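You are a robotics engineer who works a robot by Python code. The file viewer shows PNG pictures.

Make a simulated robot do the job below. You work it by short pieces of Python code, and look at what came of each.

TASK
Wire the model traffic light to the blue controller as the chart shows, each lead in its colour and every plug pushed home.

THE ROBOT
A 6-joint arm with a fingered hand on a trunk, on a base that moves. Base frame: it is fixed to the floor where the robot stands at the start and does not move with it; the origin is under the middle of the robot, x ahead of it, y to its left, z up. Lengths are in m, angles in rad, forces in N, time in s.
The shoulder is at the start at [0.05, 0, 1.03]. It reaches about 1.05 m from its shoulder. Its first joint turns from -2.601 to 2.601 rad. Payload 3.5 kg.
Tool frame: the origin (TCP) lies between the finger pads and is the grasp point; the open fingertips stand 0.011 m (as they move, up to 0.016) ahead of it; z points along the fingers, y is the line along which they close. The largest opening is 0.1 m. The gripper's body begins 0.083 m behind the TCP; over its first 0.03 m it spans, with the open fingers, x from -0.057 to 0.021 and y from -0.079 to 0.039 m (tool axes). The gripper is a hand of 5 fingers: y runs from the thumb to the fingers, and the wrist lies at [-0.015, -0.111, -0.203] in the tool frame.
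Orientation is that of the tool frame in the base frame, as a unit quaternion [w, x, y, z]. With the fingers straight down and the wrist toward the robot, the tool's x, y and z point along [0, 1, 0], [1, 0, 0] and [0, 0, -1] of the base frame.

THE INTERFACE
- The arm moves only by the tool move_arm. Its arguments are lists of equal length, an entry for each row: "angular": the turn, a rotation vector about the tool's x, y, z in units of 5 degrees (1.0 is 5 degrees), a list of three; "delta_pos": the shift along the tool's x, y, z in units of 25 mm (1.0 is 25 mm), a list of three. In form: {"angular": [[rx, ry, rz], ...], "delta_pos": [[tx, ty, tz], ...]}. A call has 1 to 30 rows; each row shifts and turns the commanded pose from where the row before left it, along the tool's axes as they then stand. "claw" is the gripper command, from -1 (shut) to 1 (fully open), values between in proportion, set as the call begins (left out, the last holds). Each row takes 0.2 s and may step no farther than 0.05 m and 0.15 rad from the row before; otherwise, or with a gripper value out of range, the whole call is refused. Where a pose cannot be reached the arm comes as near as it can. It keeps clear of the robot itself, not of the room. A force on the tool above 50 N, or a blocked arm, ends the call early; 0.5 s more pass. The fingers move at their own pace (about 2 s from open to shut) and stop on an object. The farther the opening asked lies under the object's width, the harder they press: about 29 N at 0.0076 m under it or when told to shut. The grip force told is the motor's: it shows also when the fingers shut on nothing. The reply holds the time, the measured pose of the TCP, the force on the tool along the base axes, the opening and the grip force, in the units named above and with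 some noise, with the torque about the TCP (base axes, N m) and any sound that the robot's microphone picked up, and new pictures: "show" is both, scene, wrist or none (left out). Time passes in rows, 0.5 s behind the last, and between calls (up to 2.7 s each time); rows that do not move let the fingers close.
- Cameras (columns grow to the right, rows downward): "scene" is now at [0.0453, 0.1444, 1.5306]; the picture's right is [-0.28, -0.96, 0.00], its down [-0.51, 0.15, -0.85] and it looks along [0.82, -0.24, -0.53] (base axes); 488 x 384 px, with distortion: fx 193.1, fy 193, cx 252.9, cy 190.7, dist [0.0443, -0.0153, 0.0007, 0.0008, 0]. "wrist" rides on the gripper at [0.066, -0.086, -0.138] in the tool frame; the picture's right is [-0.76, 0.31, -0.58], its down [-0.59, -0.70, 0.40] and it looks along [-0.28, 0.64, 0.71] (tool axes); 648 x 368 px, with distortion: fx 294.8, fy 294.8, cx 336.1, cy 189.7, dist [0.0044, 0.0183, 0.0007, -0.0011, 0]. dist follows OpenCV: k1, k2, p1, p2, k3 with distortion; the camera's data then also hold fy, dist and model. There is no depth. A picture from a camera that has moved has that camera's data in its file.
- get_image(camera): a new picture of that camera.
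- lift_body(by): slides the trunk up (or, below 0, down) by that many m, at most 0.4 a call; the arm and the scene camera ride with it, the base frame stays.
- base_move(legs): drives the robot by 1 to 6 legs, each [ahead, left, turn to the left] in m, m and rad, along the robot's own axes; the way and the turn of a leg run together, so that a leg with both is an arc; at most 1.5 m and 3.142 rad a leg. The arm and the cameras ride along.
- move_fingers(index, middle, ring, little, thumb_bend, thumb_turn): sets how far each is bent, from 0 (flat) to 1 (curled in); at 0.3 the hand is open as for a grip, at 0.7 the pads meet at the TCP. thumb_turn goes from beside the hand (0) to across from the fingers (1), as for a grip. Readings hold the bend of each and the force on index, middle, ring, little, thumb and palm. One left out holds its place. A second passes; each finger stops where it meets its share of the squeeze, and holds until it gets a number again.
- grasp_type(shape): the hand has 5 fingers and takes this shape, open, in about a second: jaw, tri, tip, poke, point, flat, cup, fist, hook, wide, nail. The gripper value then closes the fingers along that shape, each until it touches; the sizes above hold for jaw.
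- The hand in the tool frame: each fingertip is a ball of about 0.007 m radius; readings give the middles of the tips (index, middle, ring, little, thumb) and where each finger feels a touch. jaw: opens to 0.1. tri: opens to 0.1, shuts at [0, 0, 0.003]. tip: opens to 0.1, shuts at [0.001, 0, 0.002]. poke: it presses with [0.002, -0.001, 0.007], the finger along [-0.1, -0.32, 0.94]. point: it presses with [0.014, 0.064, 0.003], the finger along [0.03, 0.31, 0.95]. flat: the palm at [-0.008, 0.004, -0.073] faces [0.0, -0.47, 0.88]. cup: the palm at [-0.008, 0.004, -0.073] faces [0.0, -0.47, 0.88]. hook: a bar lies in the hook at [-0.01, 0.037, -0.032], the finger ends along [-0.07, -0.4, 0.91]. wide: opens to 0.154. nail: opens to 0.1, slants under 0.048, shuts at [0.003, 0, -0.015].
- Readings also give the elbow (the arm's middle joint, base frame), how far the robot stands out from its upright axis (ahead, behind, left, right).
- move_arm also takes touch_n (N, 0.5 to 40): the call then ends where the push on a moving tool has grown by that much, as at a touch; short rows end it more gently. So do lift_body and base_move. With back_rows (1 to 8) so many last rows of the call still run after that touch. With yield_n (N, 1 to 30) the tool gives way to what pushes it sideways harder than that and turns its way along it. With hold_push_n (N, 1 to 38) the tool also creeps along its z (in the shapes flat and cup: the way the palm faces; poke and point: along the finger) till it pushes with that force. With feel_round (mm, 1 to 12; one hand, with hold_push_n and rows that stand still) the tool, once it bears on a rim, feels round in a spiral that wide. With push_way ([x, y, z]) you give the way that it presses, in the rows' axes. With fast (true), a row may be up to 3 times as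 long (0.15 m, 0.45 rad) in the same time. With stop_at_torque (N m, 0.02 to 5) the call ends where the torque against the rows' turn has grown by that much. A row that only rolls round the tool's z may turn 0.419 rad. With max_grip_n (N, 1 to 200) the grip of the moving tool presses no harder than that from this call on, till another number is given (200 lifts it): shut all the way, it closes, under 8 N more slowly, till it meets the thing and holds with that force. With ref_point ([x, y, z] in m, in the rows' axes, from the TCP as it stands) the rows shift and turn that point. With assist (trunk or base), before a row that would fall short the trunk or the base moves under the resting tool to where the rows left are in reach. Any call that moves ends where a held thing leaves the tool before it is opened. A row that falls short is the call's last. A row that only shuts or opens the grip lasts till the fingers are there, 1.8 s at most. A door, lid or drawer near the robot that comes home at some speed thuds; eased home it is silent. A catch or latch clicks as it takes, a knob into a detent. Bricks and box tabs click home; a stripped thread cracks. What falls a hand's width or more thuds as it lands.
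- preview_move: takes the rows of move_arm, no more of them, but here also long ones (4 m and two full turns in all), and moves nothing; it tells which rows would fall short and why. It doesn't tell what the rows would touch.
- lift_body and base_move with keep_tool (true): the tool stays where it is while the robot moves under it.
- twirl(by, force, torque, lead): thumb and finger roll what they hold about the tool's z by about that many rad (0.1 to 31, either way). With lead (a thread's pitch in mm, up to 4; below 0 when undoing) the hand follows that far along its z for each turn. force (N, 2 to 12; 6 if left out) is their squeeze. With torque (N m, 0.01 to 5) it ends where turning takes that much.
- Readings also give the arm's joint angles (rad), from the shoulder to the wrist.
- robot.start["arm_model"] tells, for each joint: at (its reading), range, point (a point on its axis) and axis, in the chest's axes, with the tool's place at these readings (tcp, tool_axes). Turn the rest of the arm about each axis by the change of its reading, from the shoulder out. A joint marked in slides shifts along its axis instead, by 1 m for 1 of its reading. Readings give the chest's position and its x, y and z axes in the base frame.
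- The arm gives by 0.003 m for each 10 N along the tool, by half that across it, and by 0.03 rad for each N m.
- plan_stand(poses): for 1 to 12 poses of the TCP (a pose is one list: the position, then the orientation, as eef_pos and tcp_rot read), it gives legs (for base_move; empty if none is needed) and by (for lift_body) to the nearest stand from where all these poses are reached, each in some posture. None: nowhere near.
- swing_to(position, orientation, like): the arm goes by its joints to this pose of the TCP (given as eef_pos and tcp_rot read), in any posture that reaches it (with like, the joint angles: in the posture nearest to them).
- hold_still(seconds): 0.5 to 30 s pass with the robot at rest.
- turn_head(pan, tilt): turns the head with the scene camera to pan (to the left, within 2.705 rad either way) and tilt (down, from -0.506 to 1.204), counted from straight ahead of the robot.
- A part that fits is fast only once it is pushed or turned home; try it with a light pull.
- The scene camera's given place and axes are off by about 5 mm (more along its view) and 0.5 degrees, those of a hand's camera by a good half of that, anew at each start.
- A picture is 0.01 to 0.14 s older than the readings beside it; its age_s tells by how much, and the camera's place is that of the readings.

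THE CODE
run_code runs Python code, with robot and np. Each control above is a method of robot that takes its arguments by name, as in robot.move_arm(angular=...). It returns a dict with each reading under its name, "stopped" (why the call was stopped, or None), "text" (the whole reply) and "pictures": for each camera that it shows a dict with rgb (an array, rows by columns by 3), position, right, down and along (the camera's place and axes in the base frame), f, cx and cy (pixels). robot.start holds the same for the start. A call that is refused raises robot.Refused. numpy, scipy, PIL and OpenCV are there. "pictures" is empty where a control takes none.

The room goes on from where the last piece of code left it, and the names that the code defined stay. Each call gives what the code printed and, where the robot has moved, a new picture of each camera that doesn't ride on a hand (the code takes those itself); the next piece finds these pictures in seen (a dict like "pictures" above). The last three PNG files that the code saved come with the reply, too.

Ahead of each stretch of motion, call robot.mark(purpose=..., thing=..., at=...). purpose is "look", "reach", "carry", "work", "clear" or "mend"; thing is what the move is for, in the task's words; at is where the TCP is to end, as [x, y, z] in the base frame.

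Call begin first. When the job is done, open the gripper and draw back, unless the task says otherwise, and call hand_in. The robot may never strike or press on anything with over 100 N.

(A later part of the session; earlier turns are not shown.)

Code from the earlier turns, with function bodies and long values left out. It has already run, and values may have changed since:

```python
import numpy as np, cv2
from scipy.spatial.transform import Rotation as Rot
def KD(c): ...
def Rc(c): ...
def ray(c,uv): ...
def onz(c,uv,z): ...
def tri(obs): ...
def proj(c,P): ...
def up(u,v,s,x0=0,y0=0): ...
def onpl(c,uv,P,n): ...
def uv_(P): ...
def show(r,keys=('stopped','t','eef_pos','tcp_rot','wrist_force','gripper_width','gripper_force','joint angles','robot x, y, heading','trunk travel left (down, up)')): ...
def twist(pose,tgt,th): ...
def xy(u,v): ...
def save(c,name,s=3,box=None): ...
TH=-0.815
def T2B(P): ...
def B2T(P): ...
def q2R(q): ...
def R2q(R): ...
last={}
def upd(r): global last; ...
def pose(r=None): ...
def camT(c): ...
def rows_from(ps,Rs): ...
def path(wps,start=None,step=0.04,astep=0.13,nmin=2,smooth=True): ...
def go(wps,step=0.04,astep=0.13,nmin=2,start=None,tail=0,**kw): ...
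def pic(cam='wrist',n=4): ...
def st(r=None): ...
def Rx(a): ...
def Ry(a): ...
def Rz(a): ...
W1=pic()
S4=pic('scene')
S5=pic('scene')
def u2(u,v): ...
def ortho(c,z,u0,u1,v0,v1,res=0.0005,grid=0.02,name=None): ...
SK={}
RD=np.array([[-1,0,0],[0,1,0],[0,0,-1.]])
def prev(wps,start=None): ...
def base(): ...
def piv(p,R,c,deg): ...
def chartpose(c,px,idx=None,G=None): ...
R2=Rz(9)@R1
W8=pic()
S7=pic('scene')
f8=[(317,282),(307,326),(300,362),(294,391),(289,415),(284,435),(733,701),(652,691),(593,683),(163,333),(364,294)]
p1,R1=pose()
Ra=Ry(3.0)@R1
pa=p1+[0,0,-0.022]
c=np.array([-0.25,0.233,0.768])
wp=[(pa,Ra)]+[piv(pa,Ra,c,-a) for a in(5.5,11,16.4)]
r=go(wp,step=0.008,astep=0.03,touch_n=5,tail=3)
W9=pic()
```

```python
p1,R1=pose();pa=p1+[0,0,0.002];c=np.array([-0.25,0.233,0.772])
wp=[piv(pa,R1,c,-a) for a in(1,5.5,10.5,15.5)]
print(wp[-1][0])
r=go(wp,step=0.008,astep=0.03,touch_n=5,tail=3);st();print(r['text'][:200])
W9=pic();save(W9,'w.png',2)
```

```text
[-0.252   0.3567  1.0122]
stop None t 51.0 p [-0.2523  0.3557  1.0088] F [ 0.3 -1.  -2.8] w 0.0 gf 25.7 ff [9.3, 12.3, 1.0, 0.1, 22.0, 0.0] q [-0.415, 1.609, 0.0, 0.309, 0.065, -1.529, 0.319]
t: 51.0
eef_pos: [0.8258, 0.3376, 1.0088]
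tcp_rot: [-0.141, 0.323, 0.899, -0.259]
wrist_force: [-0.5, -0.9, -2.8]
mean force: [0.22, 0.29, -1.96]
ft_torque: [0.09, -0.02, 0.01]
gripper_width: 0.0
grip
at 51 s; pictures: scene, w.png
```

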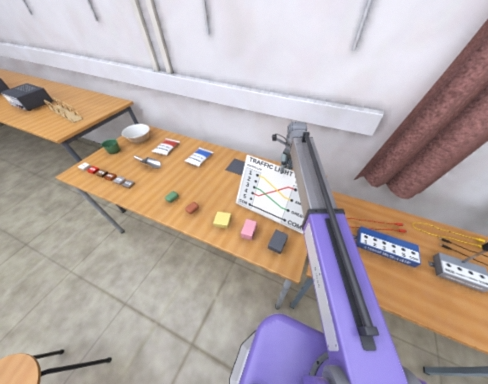

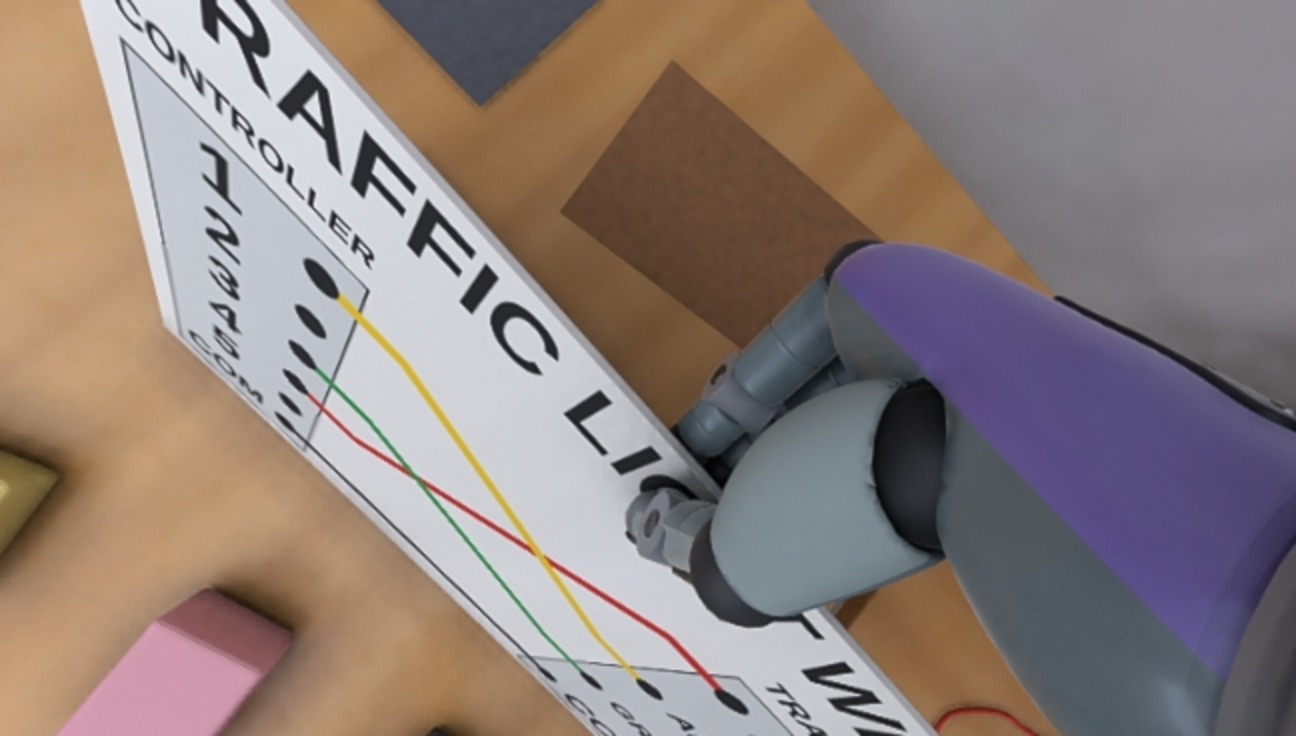

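```python
p1,R1=pose()
r=go([(p1+[0,0.005,-0.009],R1)],step=0.002,touch_n=3.5,tail=3);st();print(r['text'][:300])
W9=pic();save(W9,'w.png',2)
```

```text
stop stopped in row 4: the force on the tool changed by as much as was asked; the commanded pose now lies on the row's line, as far along as the tool got t 52.4 p [-0.2524  0.3584  1.0057] F [ 1.1 -0.  -0.2] w 0.0 gf 25.7 ff [11.3, 11.6, 1.0, 0.0, 23.0, 0.0] q [-0.414, 1.606, 0.0, 0.311, 0.065, -1.527, 0.318]
t: 52.4
eef_pos: [0.8277, 0.3395, 1.0057]
tcp_rot: [-0.141, 0.324, 0.899, -0.259]
wrist_force: [0.7, -0.8, -0.2]
ft_torque: [0.06, 0.02, -0.01]
gripper_width: 0.0
gripper_force: 25.7
shape: jaw
bend: [0.7, 0.71, 0.72, 0.73, 0.7, 1.0]
finger forces: [11.3, 11.6, 1.0, 0.0, 23.0, 0.0]
fingertips: [[0.0
at 52 s; pictures: scene, w.png
```

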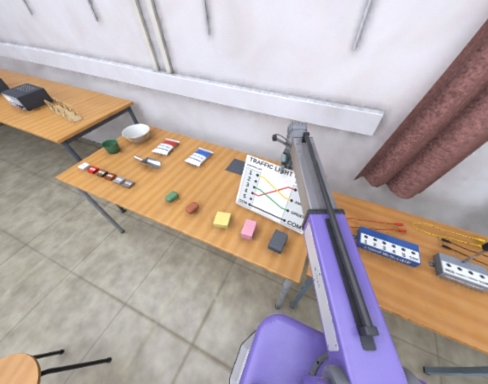

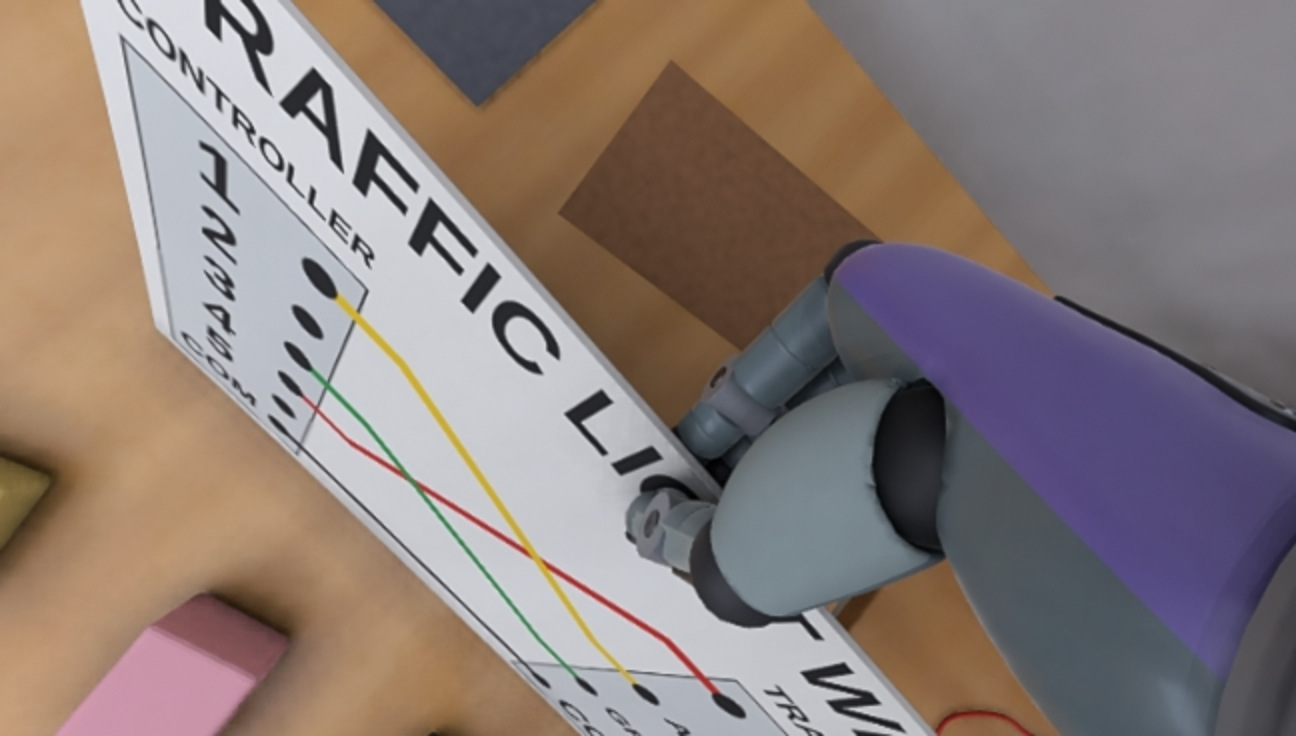

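```python
p1,R1=pose();CH1=dict(G=p1.copy(),R=R1.copy())
d1=np.array([0,-.5,-.866])
robot.mark(purpose='clear',thing='the chart, parked on the next table',at=T2B(p1-0.09*d1).tolist())
r=upd(robot.move_arm(angular=[[0,0,0]]*3,delta_pos=[[0,0,0]]*3,claw=-0.3));st()
W10=pic()
r=go([(p1-0.09*d1,R1)],step=0.03);st()
W11=pic();save(W10,'w.png',2);save(W11,'w2.png',2)
```

```text
stop None t 54.4 p [-0.2514  0.3566  1.0075] F [-0.1  0.4  0.2] w 0.0356 gf 0.0 ff [0.0, 0.1, 0.0, 0.0, 0.0, 0.0] q [-0.414, 1.606, 0.0, 0.311, 0.065, -1.527, 0.319]
stop None t 55.3 p [-0.2523  0.3813  1.0482] F [0.4 0.3 0.2] w 0.0353 gf 0.0 ff [0.0, 0.1, 0.0, 0.0, 0.1, 0.1] q [-0.403, 1.656, 0.0, 0.335, 0.065, -1.578, 0.311]
at 55 s; pictures: scene, w.png, w2.png
```

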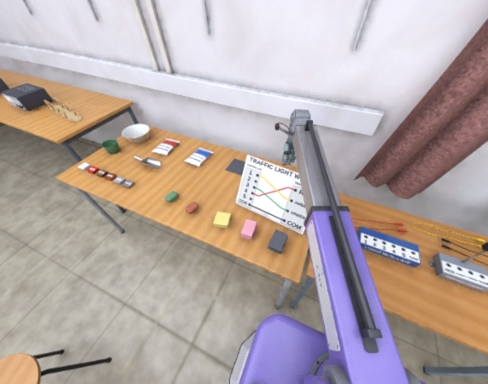

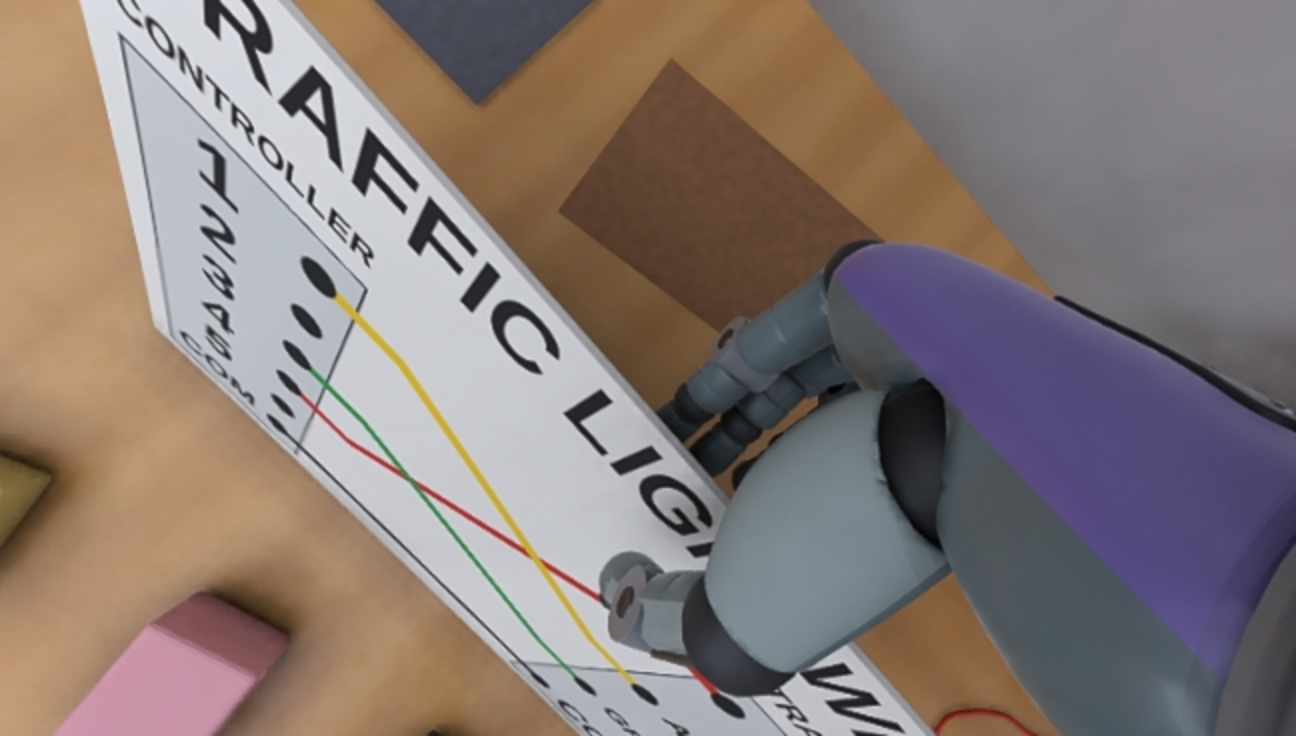

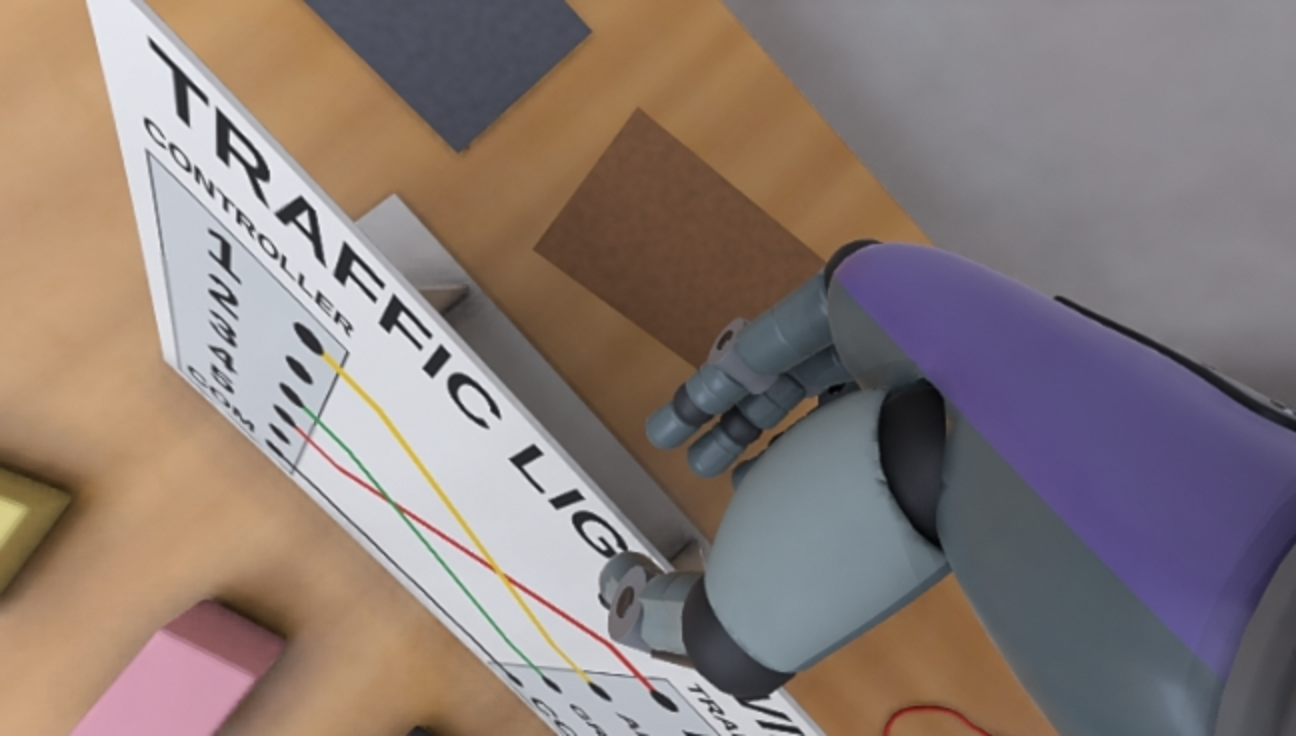

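```python
AM=robot.start['arm_model'];q0=np.array(AM['at']);AP=np.array(AM['point']);AA=np.array(AM['axis']);QR=np.array(AM['range'])
TR0=np.array(AM['tool_axes']).T;TP0=np.array(AM['tcp'])
def fk(q):
    R=np.eye(3);t=np.zeros(3)
    for i in range(7):
        d=q[i]-q0[i]
        if i==2: continue
        if i==3: t=t+R@AA[i]*d;continue
        Q=Rot.from_rotvec(AA[i]/np.linalg.norm(AA[i])*d).as_matrix()
        t=t+R@(AP[i]-Q@AP[i]);R=R@Q
    return R@TP0+t,R@TR0
WT=TR0.T@(AP[5]-TP0);print('wrist in tool',WT)
SH=AP[1];L0=np.linalg.norm(AP[5]-SH)-q0[3];print(L0)
def chest(b,z=1.209): return np.array([b[0],b[1],z]),Rz(b[2])
def unit(v): v=np.array(v,float);return v/np.linalg.norm(v)
def ik(p,R,b,z=1.209):
    c,Q=chest(b,z);p=Q.T@(p-c);R=Q.T@R
    w=p+R@WT-SH;L=np.linalg.norm(w)
    d0=AP[5]-SH
    q=np.zeros(7);q[0]=q0[0]-(np.arctan2(w[1],w[0])-np.arctan2(d0[1],d0[0]));q[1]=q0[1]+np.arcsin(w[2]/L)-np.arcsin(d0[2]/np.linalg.norm(d0));q[3]=L-L0
    q[4:]=0;_,Rz0=fk(q)
    qq=q.copy();qq[5]=0.1;ay=Rot.from_matrix(fk(qq)[1]@Rz0.T).as_rotvec()/0.1
    axx=w/L;ay=unit(ay-axx*(ay@axx));F=np.array([axx,ay,np.cross(axx,ay)]).T
    e=Rot.from_matrix(F.T@R@Rz0.T@F).as_euler('XYX')
    wr=lambda a:(a+np.pi)%(2*np.pi)-np.pi
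    a=q.copy();a[4:]=e;b2=q.copy();b2[4:]=wr(e[0]+np.pi),-e[1],wr(e[2]+np.pi)
    return b2,a
def marg(q):
    m=np.minimum(q-QR[:,0],QR[:,1]-q);return min(m[0],m[1],m[3]*5,m[4],m[5],m[6])
p,R=pose();print(ik(p,R,base(),last['chest position'][2]),last['joint angles'])
def Rpick(dirdeg,beta,opt):
    a=Rz(dirdeg)@[1,0,0];z=np.sin(np.radians(beta))*a+np.cos(np.radians(beta))*np.array([0,0,-1.])
    x=(np.cos(np.radians(beta))*a+np.sin(np.radians(beta))*np.array([0,0,1.]))*(1 if opt=='A' else -1)
    return np.array([x,np.cross(z,x),z]).T
def Rins(dirdeg,alpha):
    # fingers point toward dirdeg and down; pin along sin(alpha) x + cos(alpha) z
    a=Rz(dirdeg)@[1,0,0];al=np.radians(abs(alpha));z=np.sin(al)*a+np.cos(al)*np.array([0,0,-1.])
    x=(-np.cos(al)*a+np.sin(al)*np.array([0,0,-1.]))*np.sign(alpha)
    return np.array([x,np.cross(z,x),z]).T
PL=dict(rA=([.414,.418,.775],14),rB=([.403,.456,.775],14),yA=([.765,.474,.775],1),yB=([.764,.514,.775],1),kA=([.598,.403,.775],175),kB=([.602,.441,.775],175),gA=([.857,.283,.775],68),gB=([.894,.268,.775],68))
for b in([.42,-.34,90],[.42,-.2,90],[.35,-.12,90]):
  print(b)
  for k,(P,d) in PL.items():
    for opt,be in(('A',30),('B',42)):
        R=Rpick(d,be,opt);s=ik(np.array(P),R,b);print(' ',k,opt,'wrist',(P+R@WT).round(2),s[0][[0,1,3,4,5,6]].round(2),s[1][4:].round(2),round(marg(s[0]),2),round(marg(s[1]),2))
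for u in(.232,.35,.43,.562,.68):
  for d in(60,90,120):
    R=Rins(d,58);P=np.array([u,.277,.83]);s=ik(P,R,[.42,-.34,90]);print(u,d,(P+R@WT).round(2),s[0][[0,1,3,4,5,6]].round(2),s[1][4:].round(2),round(marg(s[0]),2),round(marg(s[1]),2))
```

```text
wrist in tool [-0.015  -0.1111 -0.2029]
0.47998547908652156
(array([-0.404 ,  1.653 ,  0.    ,  0.3386,  0.0641, -1.5756,  0.3138]), array([-0.404 ,  1.653 ,  0.    ,  0.3386, -3.0775,  1.5756, -2.8278])) [-0.403, 1.656, 0.0, 0.335, 0.065, -1.578, 0.311]
[0.42, -0.34, 90]
  rA A wrist [0.28 0.5  0.94] [-0.18  1.25  0.37 -0.48 -1.9  -3.03] [2.66 1.9  0.11] -0.17 -0.17
  rA B wrist [0.32 0.28 0.94] [-0.17  1.13  0.16 -1.08 -0.59  0.44] [ 2.07  0.59 -2.7 ] 0.47 0.3
  rB A wrist [0.27 0.54 0.94] [-0.19  1.26  0.4  -0.48 -1.92 -3.03] [2.66 1.92 0.11] -0.35 -0.35
  rB B wrist [0.31 0.32 0.94] [-0.18  1.15  0.2  -1.05 -0.61  0.41] [ 2.1   0.61 -2.73] 0.49 0.27
  yA A wrist [0.65 0.58 0.94] [ 0.26  1.28  0.46 -0.6  -1.83  3.06] [ 2.54  1.83 -0.09] -0.65 -0.65
  yA B wrist [0.64 0.36 0.94] [ 0.33  1.19  0.26 -0.83 -0.42  0.03] [ 2.32  0.42 -3.11] 0.35 -0.11
  yB A wrist [0.65 0.62 0.94] [ 0.24  1.29  0.5  -0.6  -1.85  3.06] [ 2.54  1.85 -0.08] -0.84 -0.84
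  yB B wrist [0.64 0.4  0.94] [ 0.31  1.21  0.3  -0.82 -0.44  0.03] [ 2.32  0.44 -3.11] 0.18 -0.11
  kA A wrist [0.7  0.28 0.94] [ 0.46  1.18  0.21  0.89 -0.86 -0.69] [-2.25  0.86  2.45] 0.51 0.51
  kA B wrist [0.73 0.5  0.94] [ 0.37  1.26  0.42  0.41 -2.11  2.65] [-2.73  2.11 -0.49] -0.42 -0.42
  kB A wrist [0.71 0.32 0.94] [ 0.44  1.19  0.25  0.87 -0.86 -0.65] [-2.27  0.86  2.49] 0.43 0.43
  kB B wrist [0.74 0.54 0.94] [ 0.36  1.27  0.45  0.42 -2.12  2.67] [-2.72  2.12 -0.47] -0.6 -0.6
  gA A wrist [0.71 0.22 0.94] [ 0.52  1.14  0.16 -0.9  -0.77  2.17] [ 2.24  0.77 -0.98] 0.48 0.48
  gA B wrist [0.91 0.13 0.94] [ 0.87  1.17  0.22  1.03 -1.15 -2.76] [-2.11  1.15  0.39] 0.25 0.51
  gB A wrist [0.75 0.2  0.94] [ 0.59  1.15  0.17 -0.88 -0.72  2.1 ] [ 2.26  0.72 -1.04] 0.49 0.49
  gB B wrist [0.95 0.11 0.94] [ 0.92  1.18  0.24  1.01 -1.2  -2.77] [-2.13  1.2   0.37] 0.23 0.46
[0.42, -0.2, 90]
  rA A wrist [0.28 0.5  0.94] [-0.22  1.19  0.24 -0.45 -1.87 -2.97] [2.69 1.87 0.17] 0.03 0.14
  rA B wrist [0.32 0.28 0.94] [-0.23  1.02  0.04 -1.23 -0.59  0.66] [ 1.91  0.59 -2.48] 0.2 0.2
  rB A wrist [0.27 0.54 0.94] [-0.22  1.21  0.27 -0.45 -1.89 -2.97] [2.69 1.89 0.17] 0.03 0.12
  rB B wrist [0.31 0.32 0.94] [-0.23  1.05  0.07 -1.18 -0.61  0.6 ] [ 1.96  0.61 -2.54] 0.37 0.37
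  yA A wrist [0.65 0.58 0.94] [ 0.3   1.24  0.33 -0.62 -1.77  3.05] [ 2.52  1.77 -0.1 ] -0.04 -0.01
  yA B wrist [0.64 0.36 0.94] [ 0.41  1.11  0.14 -0.89 -0.31  0.06] [ 2.26  0.31 -3.08] 0.45 -0.08
  yB A wrist [0.65 0.62 0.94] [ 0.29  1.25  0.37 -0.61 -1.79  3.05] [ 2.53  1.79 -0.09] -0.19 -0.19
  yB B wrist [0.64 0.4  0.94] [ 0.38  1.14  0.17 -0.87 -0.35  0.05] [ 2.28  0.35 -3.09] 0.48 -0.09
  kA A wrist [0.7  0.28 0.94] [ 0.58  1.09  0.1   0.95 -0.9  -0.86] [-2.2   0.9   2.29] 0.43 0.43
  kA B wrist [0.73 0.5  0.94] [ 0.44  1.21  0.29  0.34 -2.09  2.56] [-2.8   2.09 -0.58] -0.08 -0.08
  kB A wrist [0.71 0.32 0.94] [ 0.55  1.12  0.13  0.93 -0.89 -0.81] [-2.21  0.89  2.33] 0.46 0.46
  kB B wrist [0.74 0.54 0.94] [ 0.43  1.22  0.33  0.36 -2.1   2.58] [-2.78  2.1  -0.56] -0.09 -0.09
  gA A wrist [0.71 0.22 0.94] [ 0.67  1.06  0.06 -0.95 -0.61  2.15] [ 2.19  0.61 -0.99] 0.3 0.3
  gA B wrist [0.91 0.13 0.94] [ 1.06  1.12  0.15  1.   -1.27 -2.9 ] [-2.14  1.27  0.24] 0.1 0.46
  gB A wrist [0.75 0.2  0.94] [ 0.75  1.07  0.07 -0.92 -0.56  2.06] [ 2.22  0.56 -1.08] 0.36 0.36
  gB B wrist [0.95 0.11 0.94] [ 1.11  1.14  0.17  0.98 -1.32 -2.91] [-2.16  1.32  0.23] 0.09 0.47
[0.35, -0.12, 90]
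  rA A wrist [0.28 0.5  0.94] [-0.13  1.14  0.15 -0.5  -1.78 -3.02] [2.65 1.78 0.12] -0.02 0.22
  rA B wrist [0.32 0.28 0.94] [-0.09  0.91 -0.03 -1.45 -0.45  0.82] [ 1.69  0.45 -2.32] -0.17 -0.17
  rB A wrist [0.27 0.54 0.94] [-0.14  1.16  0.19 -0.49 -1.81 -3.02] [2.65 1.81 0.12] -0.02 0.2
  rB B wrist [0.31 0.32 0.94] [-0.11  0.96 -0.   -1.35 -0.48  0.71] [ 1.8   0.48 -2.43] -0.01 -0.01
  yA A wrist [0.65 0.58 0.94] [ 0.43  1.22  0.29 -0.67 -1.68  2.96] [ 2.47  1.68 -0.18] 0.04 0.23
  yA B wrist [0.64 0.36 0.94] [ 0.6   1.09  0.11 -0.54 -0.18 -0.39] [2.6  0.18 2.76] 0.42 0.25
  yB A wrist [0.65 0.62 0.94] [ 0.4   1.23  0.32 -0.66 -1.7   2.97] [ 2.48  1.7  -0.17] 0.03 0.06
  yB B wrist [0.64 0.4  0.94] [ 0.55  1.11  0.14 -0.61 -0.22 -0.29] [2.54 0.22 2.85] 0.45 0.15
  kA A wrist [0.7  0.28 0.94] [ 0.78  1.08  0.09  0.93 -1.04 -1.  ] [-2.21  1.04  2.14] 0.42 0.42
  kA B wrist [0.73 0.5  0.94] [ 0.59  1.19  0.26  0.21 -2.11  2.4 ] [-2.93  2.11 -0.74] -0.1 -0.1
  kB A wrist [0.71 0.32 0.94] [ 0.74  1.1   0.11  0.93 -1.02 -0.95] [-2.21  1.02  2.19] 0.44 0.44
  kB B wrist [0.74 0.54 0.94] [ 0.56  1.21  0.29  0.24 -2.12  2.44] [-2.91  2.12 -0.71] -0.11 -0.11
  gA A wrist [0.71 0.22 0.94] [ 0.9   1.05  0.05 -0.87 -0.45  1.92] [ 2.27  0.45 -1.22] 0.27 0.27
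  gA B wrist [0.91 0.13 0.94] [ 1.23  1.14  0.18  0.94 -1.41 -2.97] [-2.2   1.41  0.17] 0.03 0.48
  gB A wrist [0.75 0.2  0.94] [ 0.97  1.07  0.07 -0.78 -0.41  1.79] [ 2.36  0.41 -1.35] 0.36 0.36
  gB B wrist [0.95 0.11 0.94] [ 1.28  1.16  0.2   0.93 -1.46 -2.98] [-2.22  1.46  0.16] 0.02 0.5
0.232 60 [0.25 0.08 0.95] [-0.44  1.01  0.   -2.06 -0.24  0.97] [ 1.08  0.24 -2.18] 0.02 0.02
0.232 90 [0.34 0.11 0.95] [-0.19  1.01  0.01  1.69 -0.49  3.12] [-1.45  0.49 -0.03] -0.11 0.03
0.232 120 [0.41 0.19 0.95] [-0.02  1.08  0.07  1.31 -1.08 -3.13] [-1.83  1.08  0.01] -0.13 0.33
0.35 60 [0.36 0.08 0.95] [-0.15  0.96 -0.02  2.86 -0.17  2.18] [-0.28  0.17 -0.96] -0.12 -0.12
0.35 90 [0.46 0.11 0.95] [ 0.1   1.    0.    1.53 -0.73  3.12] [-1.61  0.73 -0.02] -0.12 0.01
0.35 120 [0.53 0.19 0.95] [ 0.22  1.09  0.08  1.22 -1.29  3.09] [-1.92  1.29 -0.05] -0.09 0.39
0.43 60 [0.44 0.08 0.95] [ 0.06  0.96 -0.03  2.14 -0.29  2.8 ] [-1.    0.29 -0.35] -0.14 -0.14
0.43 90 [0.54 0.11 0.95] [ 0.29  1.02  0.01  1.43 -0.89  3.13] [-1.71  0.89 -0.02] -0.12 0.07
0.43 120 [0.61 0.19 0.95] [ 0.37  1.11  0.1   1.16 -1.42  3.06] [-1.99  1.42 -0.09] -0.05 0.44
0.562 60 [0.58 0.08 0.95] [ 0.4   1.   -0.    1.67 -0.54  3.11] [-1.47  0.54 -0.04] -0.1 -0.01
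0.562 90 [0.67 0.11 0.95] [ 0.56  1.07  0.06  1.29 -1.13  3.13] [-1.85  1.13 -0.01] -0.13 0.31
0.562 120 [0.74 0.19 0.95] [ 0.59  1.15  0.15  1.07 -1.62  3.01] [-2.08  1.62 -0.13] -0.01 0.39
0.68 60 [0.69 0.08 0.95] [ 0.64  1.06  0.05  1.46 -0.75 -3.08] [-1.68  0.75  0.06] -0.08 0.24
0.68 90 [0.79 0.11 0.95] [ 0.74  1.13  0.13  1.21 -1.3   3.13] [-1.94  1.3  -0.01] -0.13 0.47
0.68 120 [0.86 0.19 0.95] [ 0.74  1.19  0.22  1.   -1.76  2.97] [-2.14  1.76 -0.17] 0.03 0.25
at 55 s; pictures: none, as the robot has not moved
```

```python
SK.update(RED=np.array([0.5623,0.276,0.814]),AMB=np.array([0.6019,0.2754,0.814]),GRN=np.array([0.6414,0.2749,0.814]),COMt=np.array([0.6809,0.2745,0.814]))
for b,z in(([.55,-.46,90],1.03),([.6,-.46,90],1.09),([.55,-.6,90],1.209),([.48,-.24,90],1.209)):
  print(b,z)
  for k in('1','3','4','COM','RED','AMB','GRN','COMt'):
    out=[]
    for d in(-20,0,30,45,60,75,90,105):
        R=Rins(d,55);s=ik(SK[k]+[0,0,.017],R,b,z)[0];out.append('%4d:%5.2f/%4.1f'%(d,marg(s),-s[5]))
    print('  %4s'%k,' '.join(out))
  print('  ',[(k,round(marg(ik(np.array(P),Rpick(d+(10 if k[0] in 'kr' else 0),35,'A'),b,z)[0]),2)) for k,(P,d) in PL.items()])
print('wall',onz(W1,u2(783,236),0.1),onz(W1,u2(783,250),0.0))
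print('head',tri([(W1,u2(345,73)),(S4,up(1017,569,3))]),onz(W1,u2(345,73),1.049),onz(W1,u2(464,120),1.049),onz(W1,u2(329,120),1.049),onz(W1,u2(447,165),1.049))
print(onpl(W1,u2(440,243),[0,.305,0],np.array([0,1,0])),onpl(W1,u2(360,218),[0,.305,0],np.array([0,1,0])))
save(S5,'s.png',12,(365,130,470,220));save(S7,'s2.png',12,(250,115,330,190))
```

```text
[0.55, -0.46, 90] 1.03
     1  -20:-0.03/ 1.8    0: 0.29/ 1.5   30: 0.78/ 1.0   45: 0.68/ 0.7   60: 0.53/ 0.5   75: 0.46/ 0.4   90: 0.48/ 0.5  105: 0.58/ 0.8
     3  -20: 0.20/ 1.7    0: 0.53/ 1.4   30: 0.65/ 0.9   45: 0.47/ 0.6   60: 0.35/ 0.4   75: 0.31/ 0.4   90: 0.36/ 0.6  105: 0.49/ 0.9
     4  -20: 0.31/ 1.7    0: 0.64/ 1.4   30: 0.55/ 0.8   45: 0.37/ 0.6   60: 0.27/ 0.4   75: 0.25/ 0.4   90: 0.32/ 0.6  105: 0.46/ 0.9
   COM  -20: 0.43/ 1.6    0: 0.75/ 1.3   30: 0.38/ 0.7   45: 0.23/ 0.5   60: 0.16/ 0.3   75: 0.18/ 0.5   90: 0.28/ 0.8  105: 0.39/ 1.1
   RED  -20: 0.60/ 1.4    0: 0.59/ 1.1   30: 0.21/ 0.5   45: 0.11/ 0.3   60: 0.10/ 0.4   75: 0.18/ 0.7   90: 0.34/ 1.0  105: 0.28/ 1.3
   AMB  -20: 0.65/ 1.4    0: 0.54/ 1.0   30: 0.18/ 0.5   45: 0.11/ 0.3   60: 0.12/ 0.5   75: 0.22/ 0.8   90: 0.39/ 1.0  105: 0.26/ 1.3
   GRN  -20: 0.71/ 1.3    0: 0.51/ 1.0   30: 0.18/ 0.4   45: 0.12/ 0.3   60: 0.15/ 0.5   75: 0.27/ 0.8   90: 0.36/ 1.1  105: 0.23/ 1.4
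  COMt  -20: 0.76/ 1.2    0: 0.50/ 0.9   30: 0.19/ 0.4   45: 0.15/ 0.4   60: 0.20/ 0.6   75: 0.33/ 0.9   90: 0.33/ 1.2  105: 0.21/ 1.4
   [('rA', np.float64(-0.61)), ('rB', np.float64(-0.8)), ('yA', np.float64(-0.95)), ('yB', np.float64(-1.15)), ('kA', np.float64(0.34)), ('kB', np.float64(0.15)), ('gA', np.float64(0.75)), ('gB', np.float64(0.75))]
[0.6, -0.46, 90] 1.09
     1  -20:-0.23/ 1.8    0: 0.09/ 1.5   30: 0.58/ 1.0   45: 0.71/ 0.7   60: 0.70/ 0.5   75: 0.63/ 0.3   90: 0.63/ 0.4  105: 0.55/ 0.7
     3  -20: 0.02/ 1.7    0: 0.34/ 1.4   30: 0.70/ 0.9   45: 0.64/ 0.6   60: 0.51/ 0.4   75: 0.45/ 0.3   90: 0.48/ 0.5  105: 0.45/ 0.8
     4  -20: 0.14/ 1.7    0: 0.46/ 1.4   30: 0.70/ 0.9   45: 0.54/ 0.6   60: 0.42/ 0.3   75: 0.38/ 0.3   90: 0.42/ 0.5  105: 0.40/ 0.8
   COM  -20: 0.35/ 1.6    0: 0.67/ 1.3   30: 0.53/ 0.8   45: 0.37/ 0.5   60: 0.28/ 0.2   75: 0.27/ 0.3   90: 0.35/ 0.6  105: 0.33/ 0.9
   RED  -20: 0.57/ 1.4    0: 0.70/ 1.1   30: 0.31/ 0.5   45: 0.19/ 0.3   60: 0.16/ 0.3   75: 0.22/ 0.5   90: 0.35/ 0.9  105: 0.22/ 1.1
   AMB  -20: 0.62/ 1.4    0: 0.65/ 1.0   30: 0.27/ 0.5   45: 0.17/ 0.2   60: 0.16/ 0.3   75: 0.23/ 0.6   90: 0.32/ 0.9  105: 0.19/ 1.2
   GRN  -20: 0.68/ 1.3    0: 0.60/ 1.0   30: 0.24/ 0.4   45: 0.16/ 0.2   60: 0.17/ 0.4   75: 0.26/ 0.7   90: 0.29/ 1.0  105: 0.17/ 1.3
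  COMt  -20: 0.71/ 1.3    0: 0.57/ 0.9   30: 0.23/ 0.4   45: 0.17/ 0.2   60: 0.20/ 0.4   75: 0.31/ 0.7   90: 0.26/ 1.0  105: 0.15/ 1.3
   [('rA', np.float64(-0.73)), ('rB', np.float64(-0.93)), ('yA', np.float64(-0.98)), ('yB', np.float64(-1.17)), ('kA', np.float64(0.34)), ('kB', np.float64(0.15)), ('gA', np.float64(0.66)), ('gB', np.float64(0.66))]
[0.55, -0.6, 90] 1.209
     1  -20:-0.75/ 1.6    0:-0.43/ 1.3   30: 0.02/ 0.8   45: 0.20/ 0.5   60: 0.31/ 0.2   75: 0.36/ 0.2   90: 0.32/ 0.4  105: 0.21/ 0.7
     3  -20:-0.55/ 1.5    0:-0.23/ 1.2   30: 0.21/ 0.7   45: 0.36/ 0.4   60: 0.46/ 0.2   75: 0.48/ 0.2   90: 0.38/ 0.5  105: 0.23/ 0.8
     4  -20:-0.46/ 1.5    0:-0.14/ 1.2   30: 0.29/ 0.7   45: 0.44/ 0.4   60: 0.52/ 0.1   75: 0.52/ 0.3   90: 0.34/ 0.6  105: 0.21/ 0.9
   COM  -20:-0.31/ 1.4    0: 0.01/ 1.1   30: 0.42/ 0.6   45: 0.54/ 0.3   60: 0.54/ 0.1   75: 0.46/ 0.4   90: 0.28/ 0.7  105: 0.16/ 1.0
   RED  -20:-0.11/ 1.3    0: 0.20/ 0.9   30: 0.54/ 0.4   45: 0.53/ 0.1   60: 0.53/ 0.3   75: 0.32/ 0.6   90: 0.20/ 0.9  105: 0.10/ 1.1
   AMB  -20:-0.07/ 1.2    0: 0.23/ 0.9   30: 0.54/ 0.3   45: 0.53/ 0.1   60: 0.52/ 0.3   75: 0.30/ 0.6   90: 0.18/ 0.9  105: 0.08/ 1.2
   GRN  -20:-0.04/ 1.2    0: 0.26/ 0.9   30: 0.54/ 0.3   45: 0.53/ 0.1   60: 0.46/ 0.4   75: 0.27/ 0.7   90: 0.16/ 1.0  105: 0.06/ 1.2
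  COMt  -20:-0.02/ 1.1    0: 0.27/ 0.8   30: 0.54/ 0.2   45: 0.54/ 0.1   60: 0.42/ 0.4   75: 0.25/ 0.7   90: 0.15/ 1.0  105: 0.05/ 1.3
   [('rA', np.float64(-1.42)), ('rB', np.float64(-1.62)), ('yA', np.float64(-1.79)), ('yB', np.float64(-1.99)), ('kA', np.float64(-0.53)), ('kB', np.float64(-0.71)), ('gA', np.float64(-0.04)), ('gB', np.float64(-0.01))]
[0.48, -0.24, 90] 1.209
     1  -20: 0.29/ 1.7    0: 0.48/ 1.5   30: 0.14/ 1.0   45:-0.05/ 0.7   60:-0.20/ 0.4   75:-0.28/ 0.2   90:-0.28/ 0.3  105:-0.20/ 0.6
     3  -20: 0.38/ 1.6    0: 0.33/ 1.4   30:-0.10/ 0.9   45:-0.27/ 0.6   60:-0.38/ 0.3   75:-0.42/ 0.2   90:-0.38/ 0.5  105:-0.26/ 0.8
     4  -20: 0.43/ 1.6    0: 0.21/ 1.3   30:-0.20/ 0.8   45:-0.36/ 0.5   60:-0.45/ 0.3   75:-0.47/ 0.3   90:-0.40/ 0.6  105:-0.27/ 0.9
   COM  -20: 0.31/ 1.5    0: 0.02/ 1.2   30:-0.36/ 0.6   45:-0.48/ 0.4   60:-0.53/ 0.3   75:-0.49/ 0.5   90:-0.38/ 0.8  105:-0.22/ 1.1
   RED  -20: 0.08/ 1.2    0:-0.19/ 0.9   30:-0.48/ 0.3   45:-0.52/ 0.3   60:-0.48/ 0.5   75:-0.36/ 0.8   90:-0.19/ 1.1  105:-0.04/ 1.4
   AMB  -20: 0.05/ 1.1    0:-0.22/ 0.8   30:-0.47/ 0.3   45:-0.49/ 0.3   60:-0.42/ 0.6   75:-0.28/ 0.9   90:-0.10/ 1.2  105:-0.03/ 1.4
   GRN  -20: 0.03/ 1.1    0:-0.23/ 0.7   30:-0.44/ 0.2   45:-0.43/ 0.4   60:-0.34/ 0.7   75:-0.19/ 1.0   90:-0.08/ 1.2  105:-0.02/ 1.5
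  COMt  -20: 0.02/ 1.0    0:-0.22/ 0.6   30:-0.39/ 0.2   45:-0.36/ 0.5   60:-0.25/ 0.8   75:-0.12/ 1.1   90:-0.08/ 1.3  105:-0.02/ 1.5
   [('rA', np.float64(0.01)), ('rB', np.float64(0.0)), ('yA', np.float64(-0.12)), ('yB', np.float64(-0.31)), ('kA', np.float64(0.45)), ('kB', np.float64(0.47)), ('gA', np.float64(0.27)), ('gB', np.float64(0.3))]
wall [1.3309 0.8249 0.1   ] [ 1.396   0.8403 -0.    ]
head (array([0.6033, 0.3256, 1.05  ]), [0.001, 0.001]) [0.6036 0.3251 1.049 ] [0.6436 0.3256 1.049 ] [0.6033 0.3067 1.049 ] [0.6423 0.3065 1.049 ]
[0.6432 0.305  0.9504] [0.605 0.305 0.949]
at 55 s; pictures: s.png, s2.png
```

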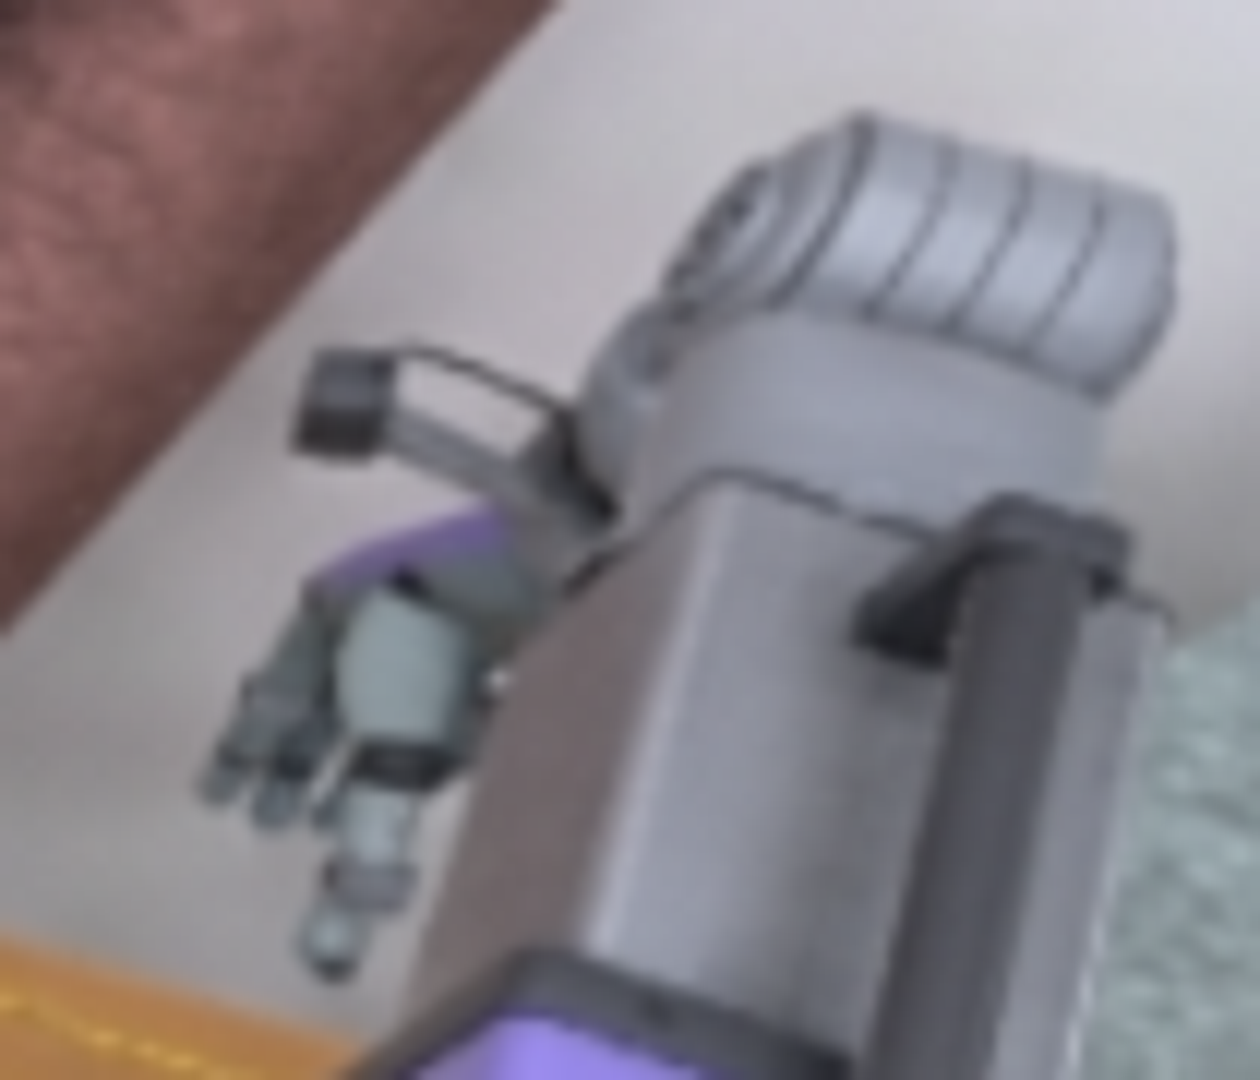

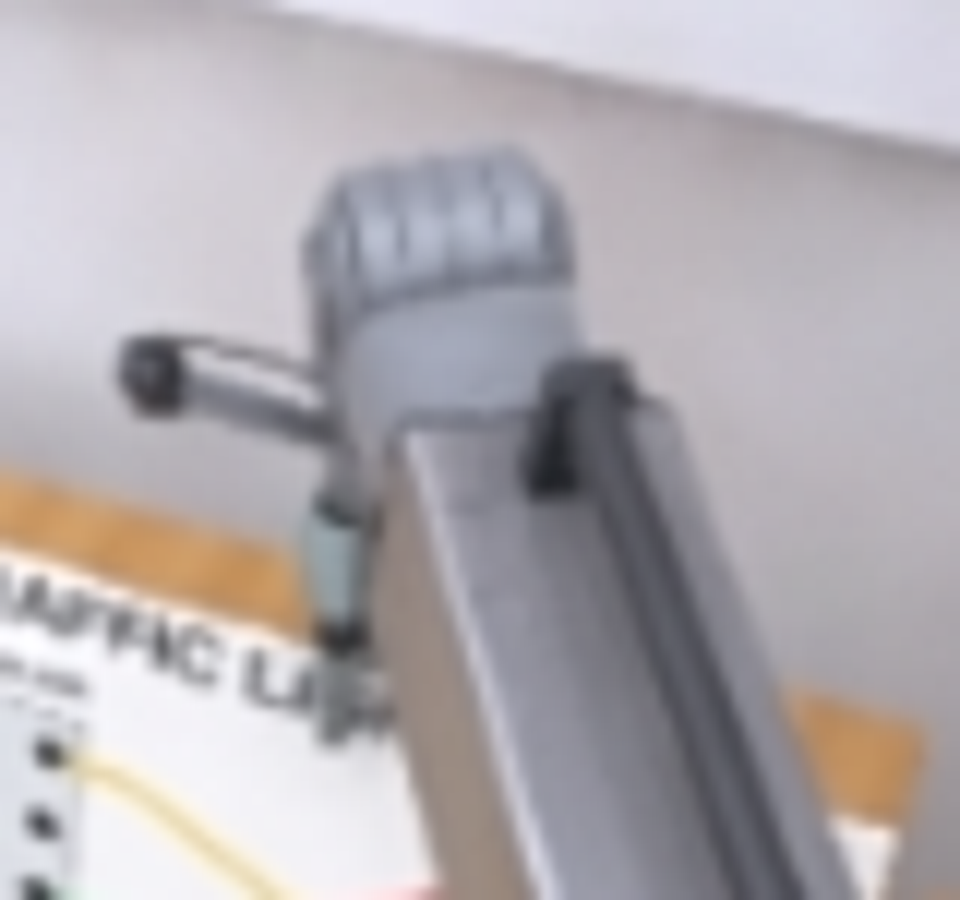

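```python
robot.mark(purpose='reach',thing='the red lead, first plug',at=T2B([0.41,0.417,0.775]).tolist())
p1,R1=pose()
wp=[([-0.25,0.372,1.075],RD@Rx(29)),([-0.22,0.31,1.10],RD@Rx(22)),([-0.12,0.22,1.10],Rz(15)@RD@Rx(15))]
prev(wp)
r=go(wp);st()
r=upd(robot.grasp_type(shape='tip'));print(r['fingertips'],r['bend'])
l=twist(last['robot x, y, heading'],xy(0.52,-0.215),TH+np.pi/2);print(l)
r=upd(robot.base_move(legs=[l]));st();print(base())
W12=pic();save(W12,'w.png',2);S8=pic('scene');save(S8,'s.png',3)
```

```text
every row is in reach
fingertips at the last pose, as now bent (base frame): [[0.825, 0.171, 1.09], [0.84, 0.162, 1.09], [0.854, 0.155, 1.093], [0.869, 0.15, 1.104], [0.805, 0.128, 1.105]]
stop None t 58.2 p [-0.1204  0.2208  1.0994] F [ 0.7 -0.6  0.5] w 0.0353 gf 0.1 ff [0.0, 0.0, 0.0, 0.0, 0.0, 0.0] q [-0.354, 1.78, 0.0, 0.08, -0.031, -1.403, 0.096]
[[0.0007, 0.0551, -0.0003], [-0.0091, -0.0098, -0.0279], [-0.0241, -0.0154, -0.0362], [-0.0345, -0.014, -0.0404], [0.0001, -0.0565, 0.0029]] [0.31, 0.88, 0.91, 0.91, 0.31, 1.0]
[0.1779497541550975, -0.417998005412448, -0.002203673205103396]
stop None t 61.9 p [0.2925 0.3971 1.1005] F [0.4 0.3 1. ] w 0.0977 gf 0.1 ff [0.1, 0.0, 0.0, 0.0, 0.1, 0.0] q [-0.354, 1.782, 0.0, 0.08, -0.031, -1.403, 0.094]
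[ 0.5114 -0.2143 89.7825]
at 62 s; pictures: scene, w.png, s.png
```

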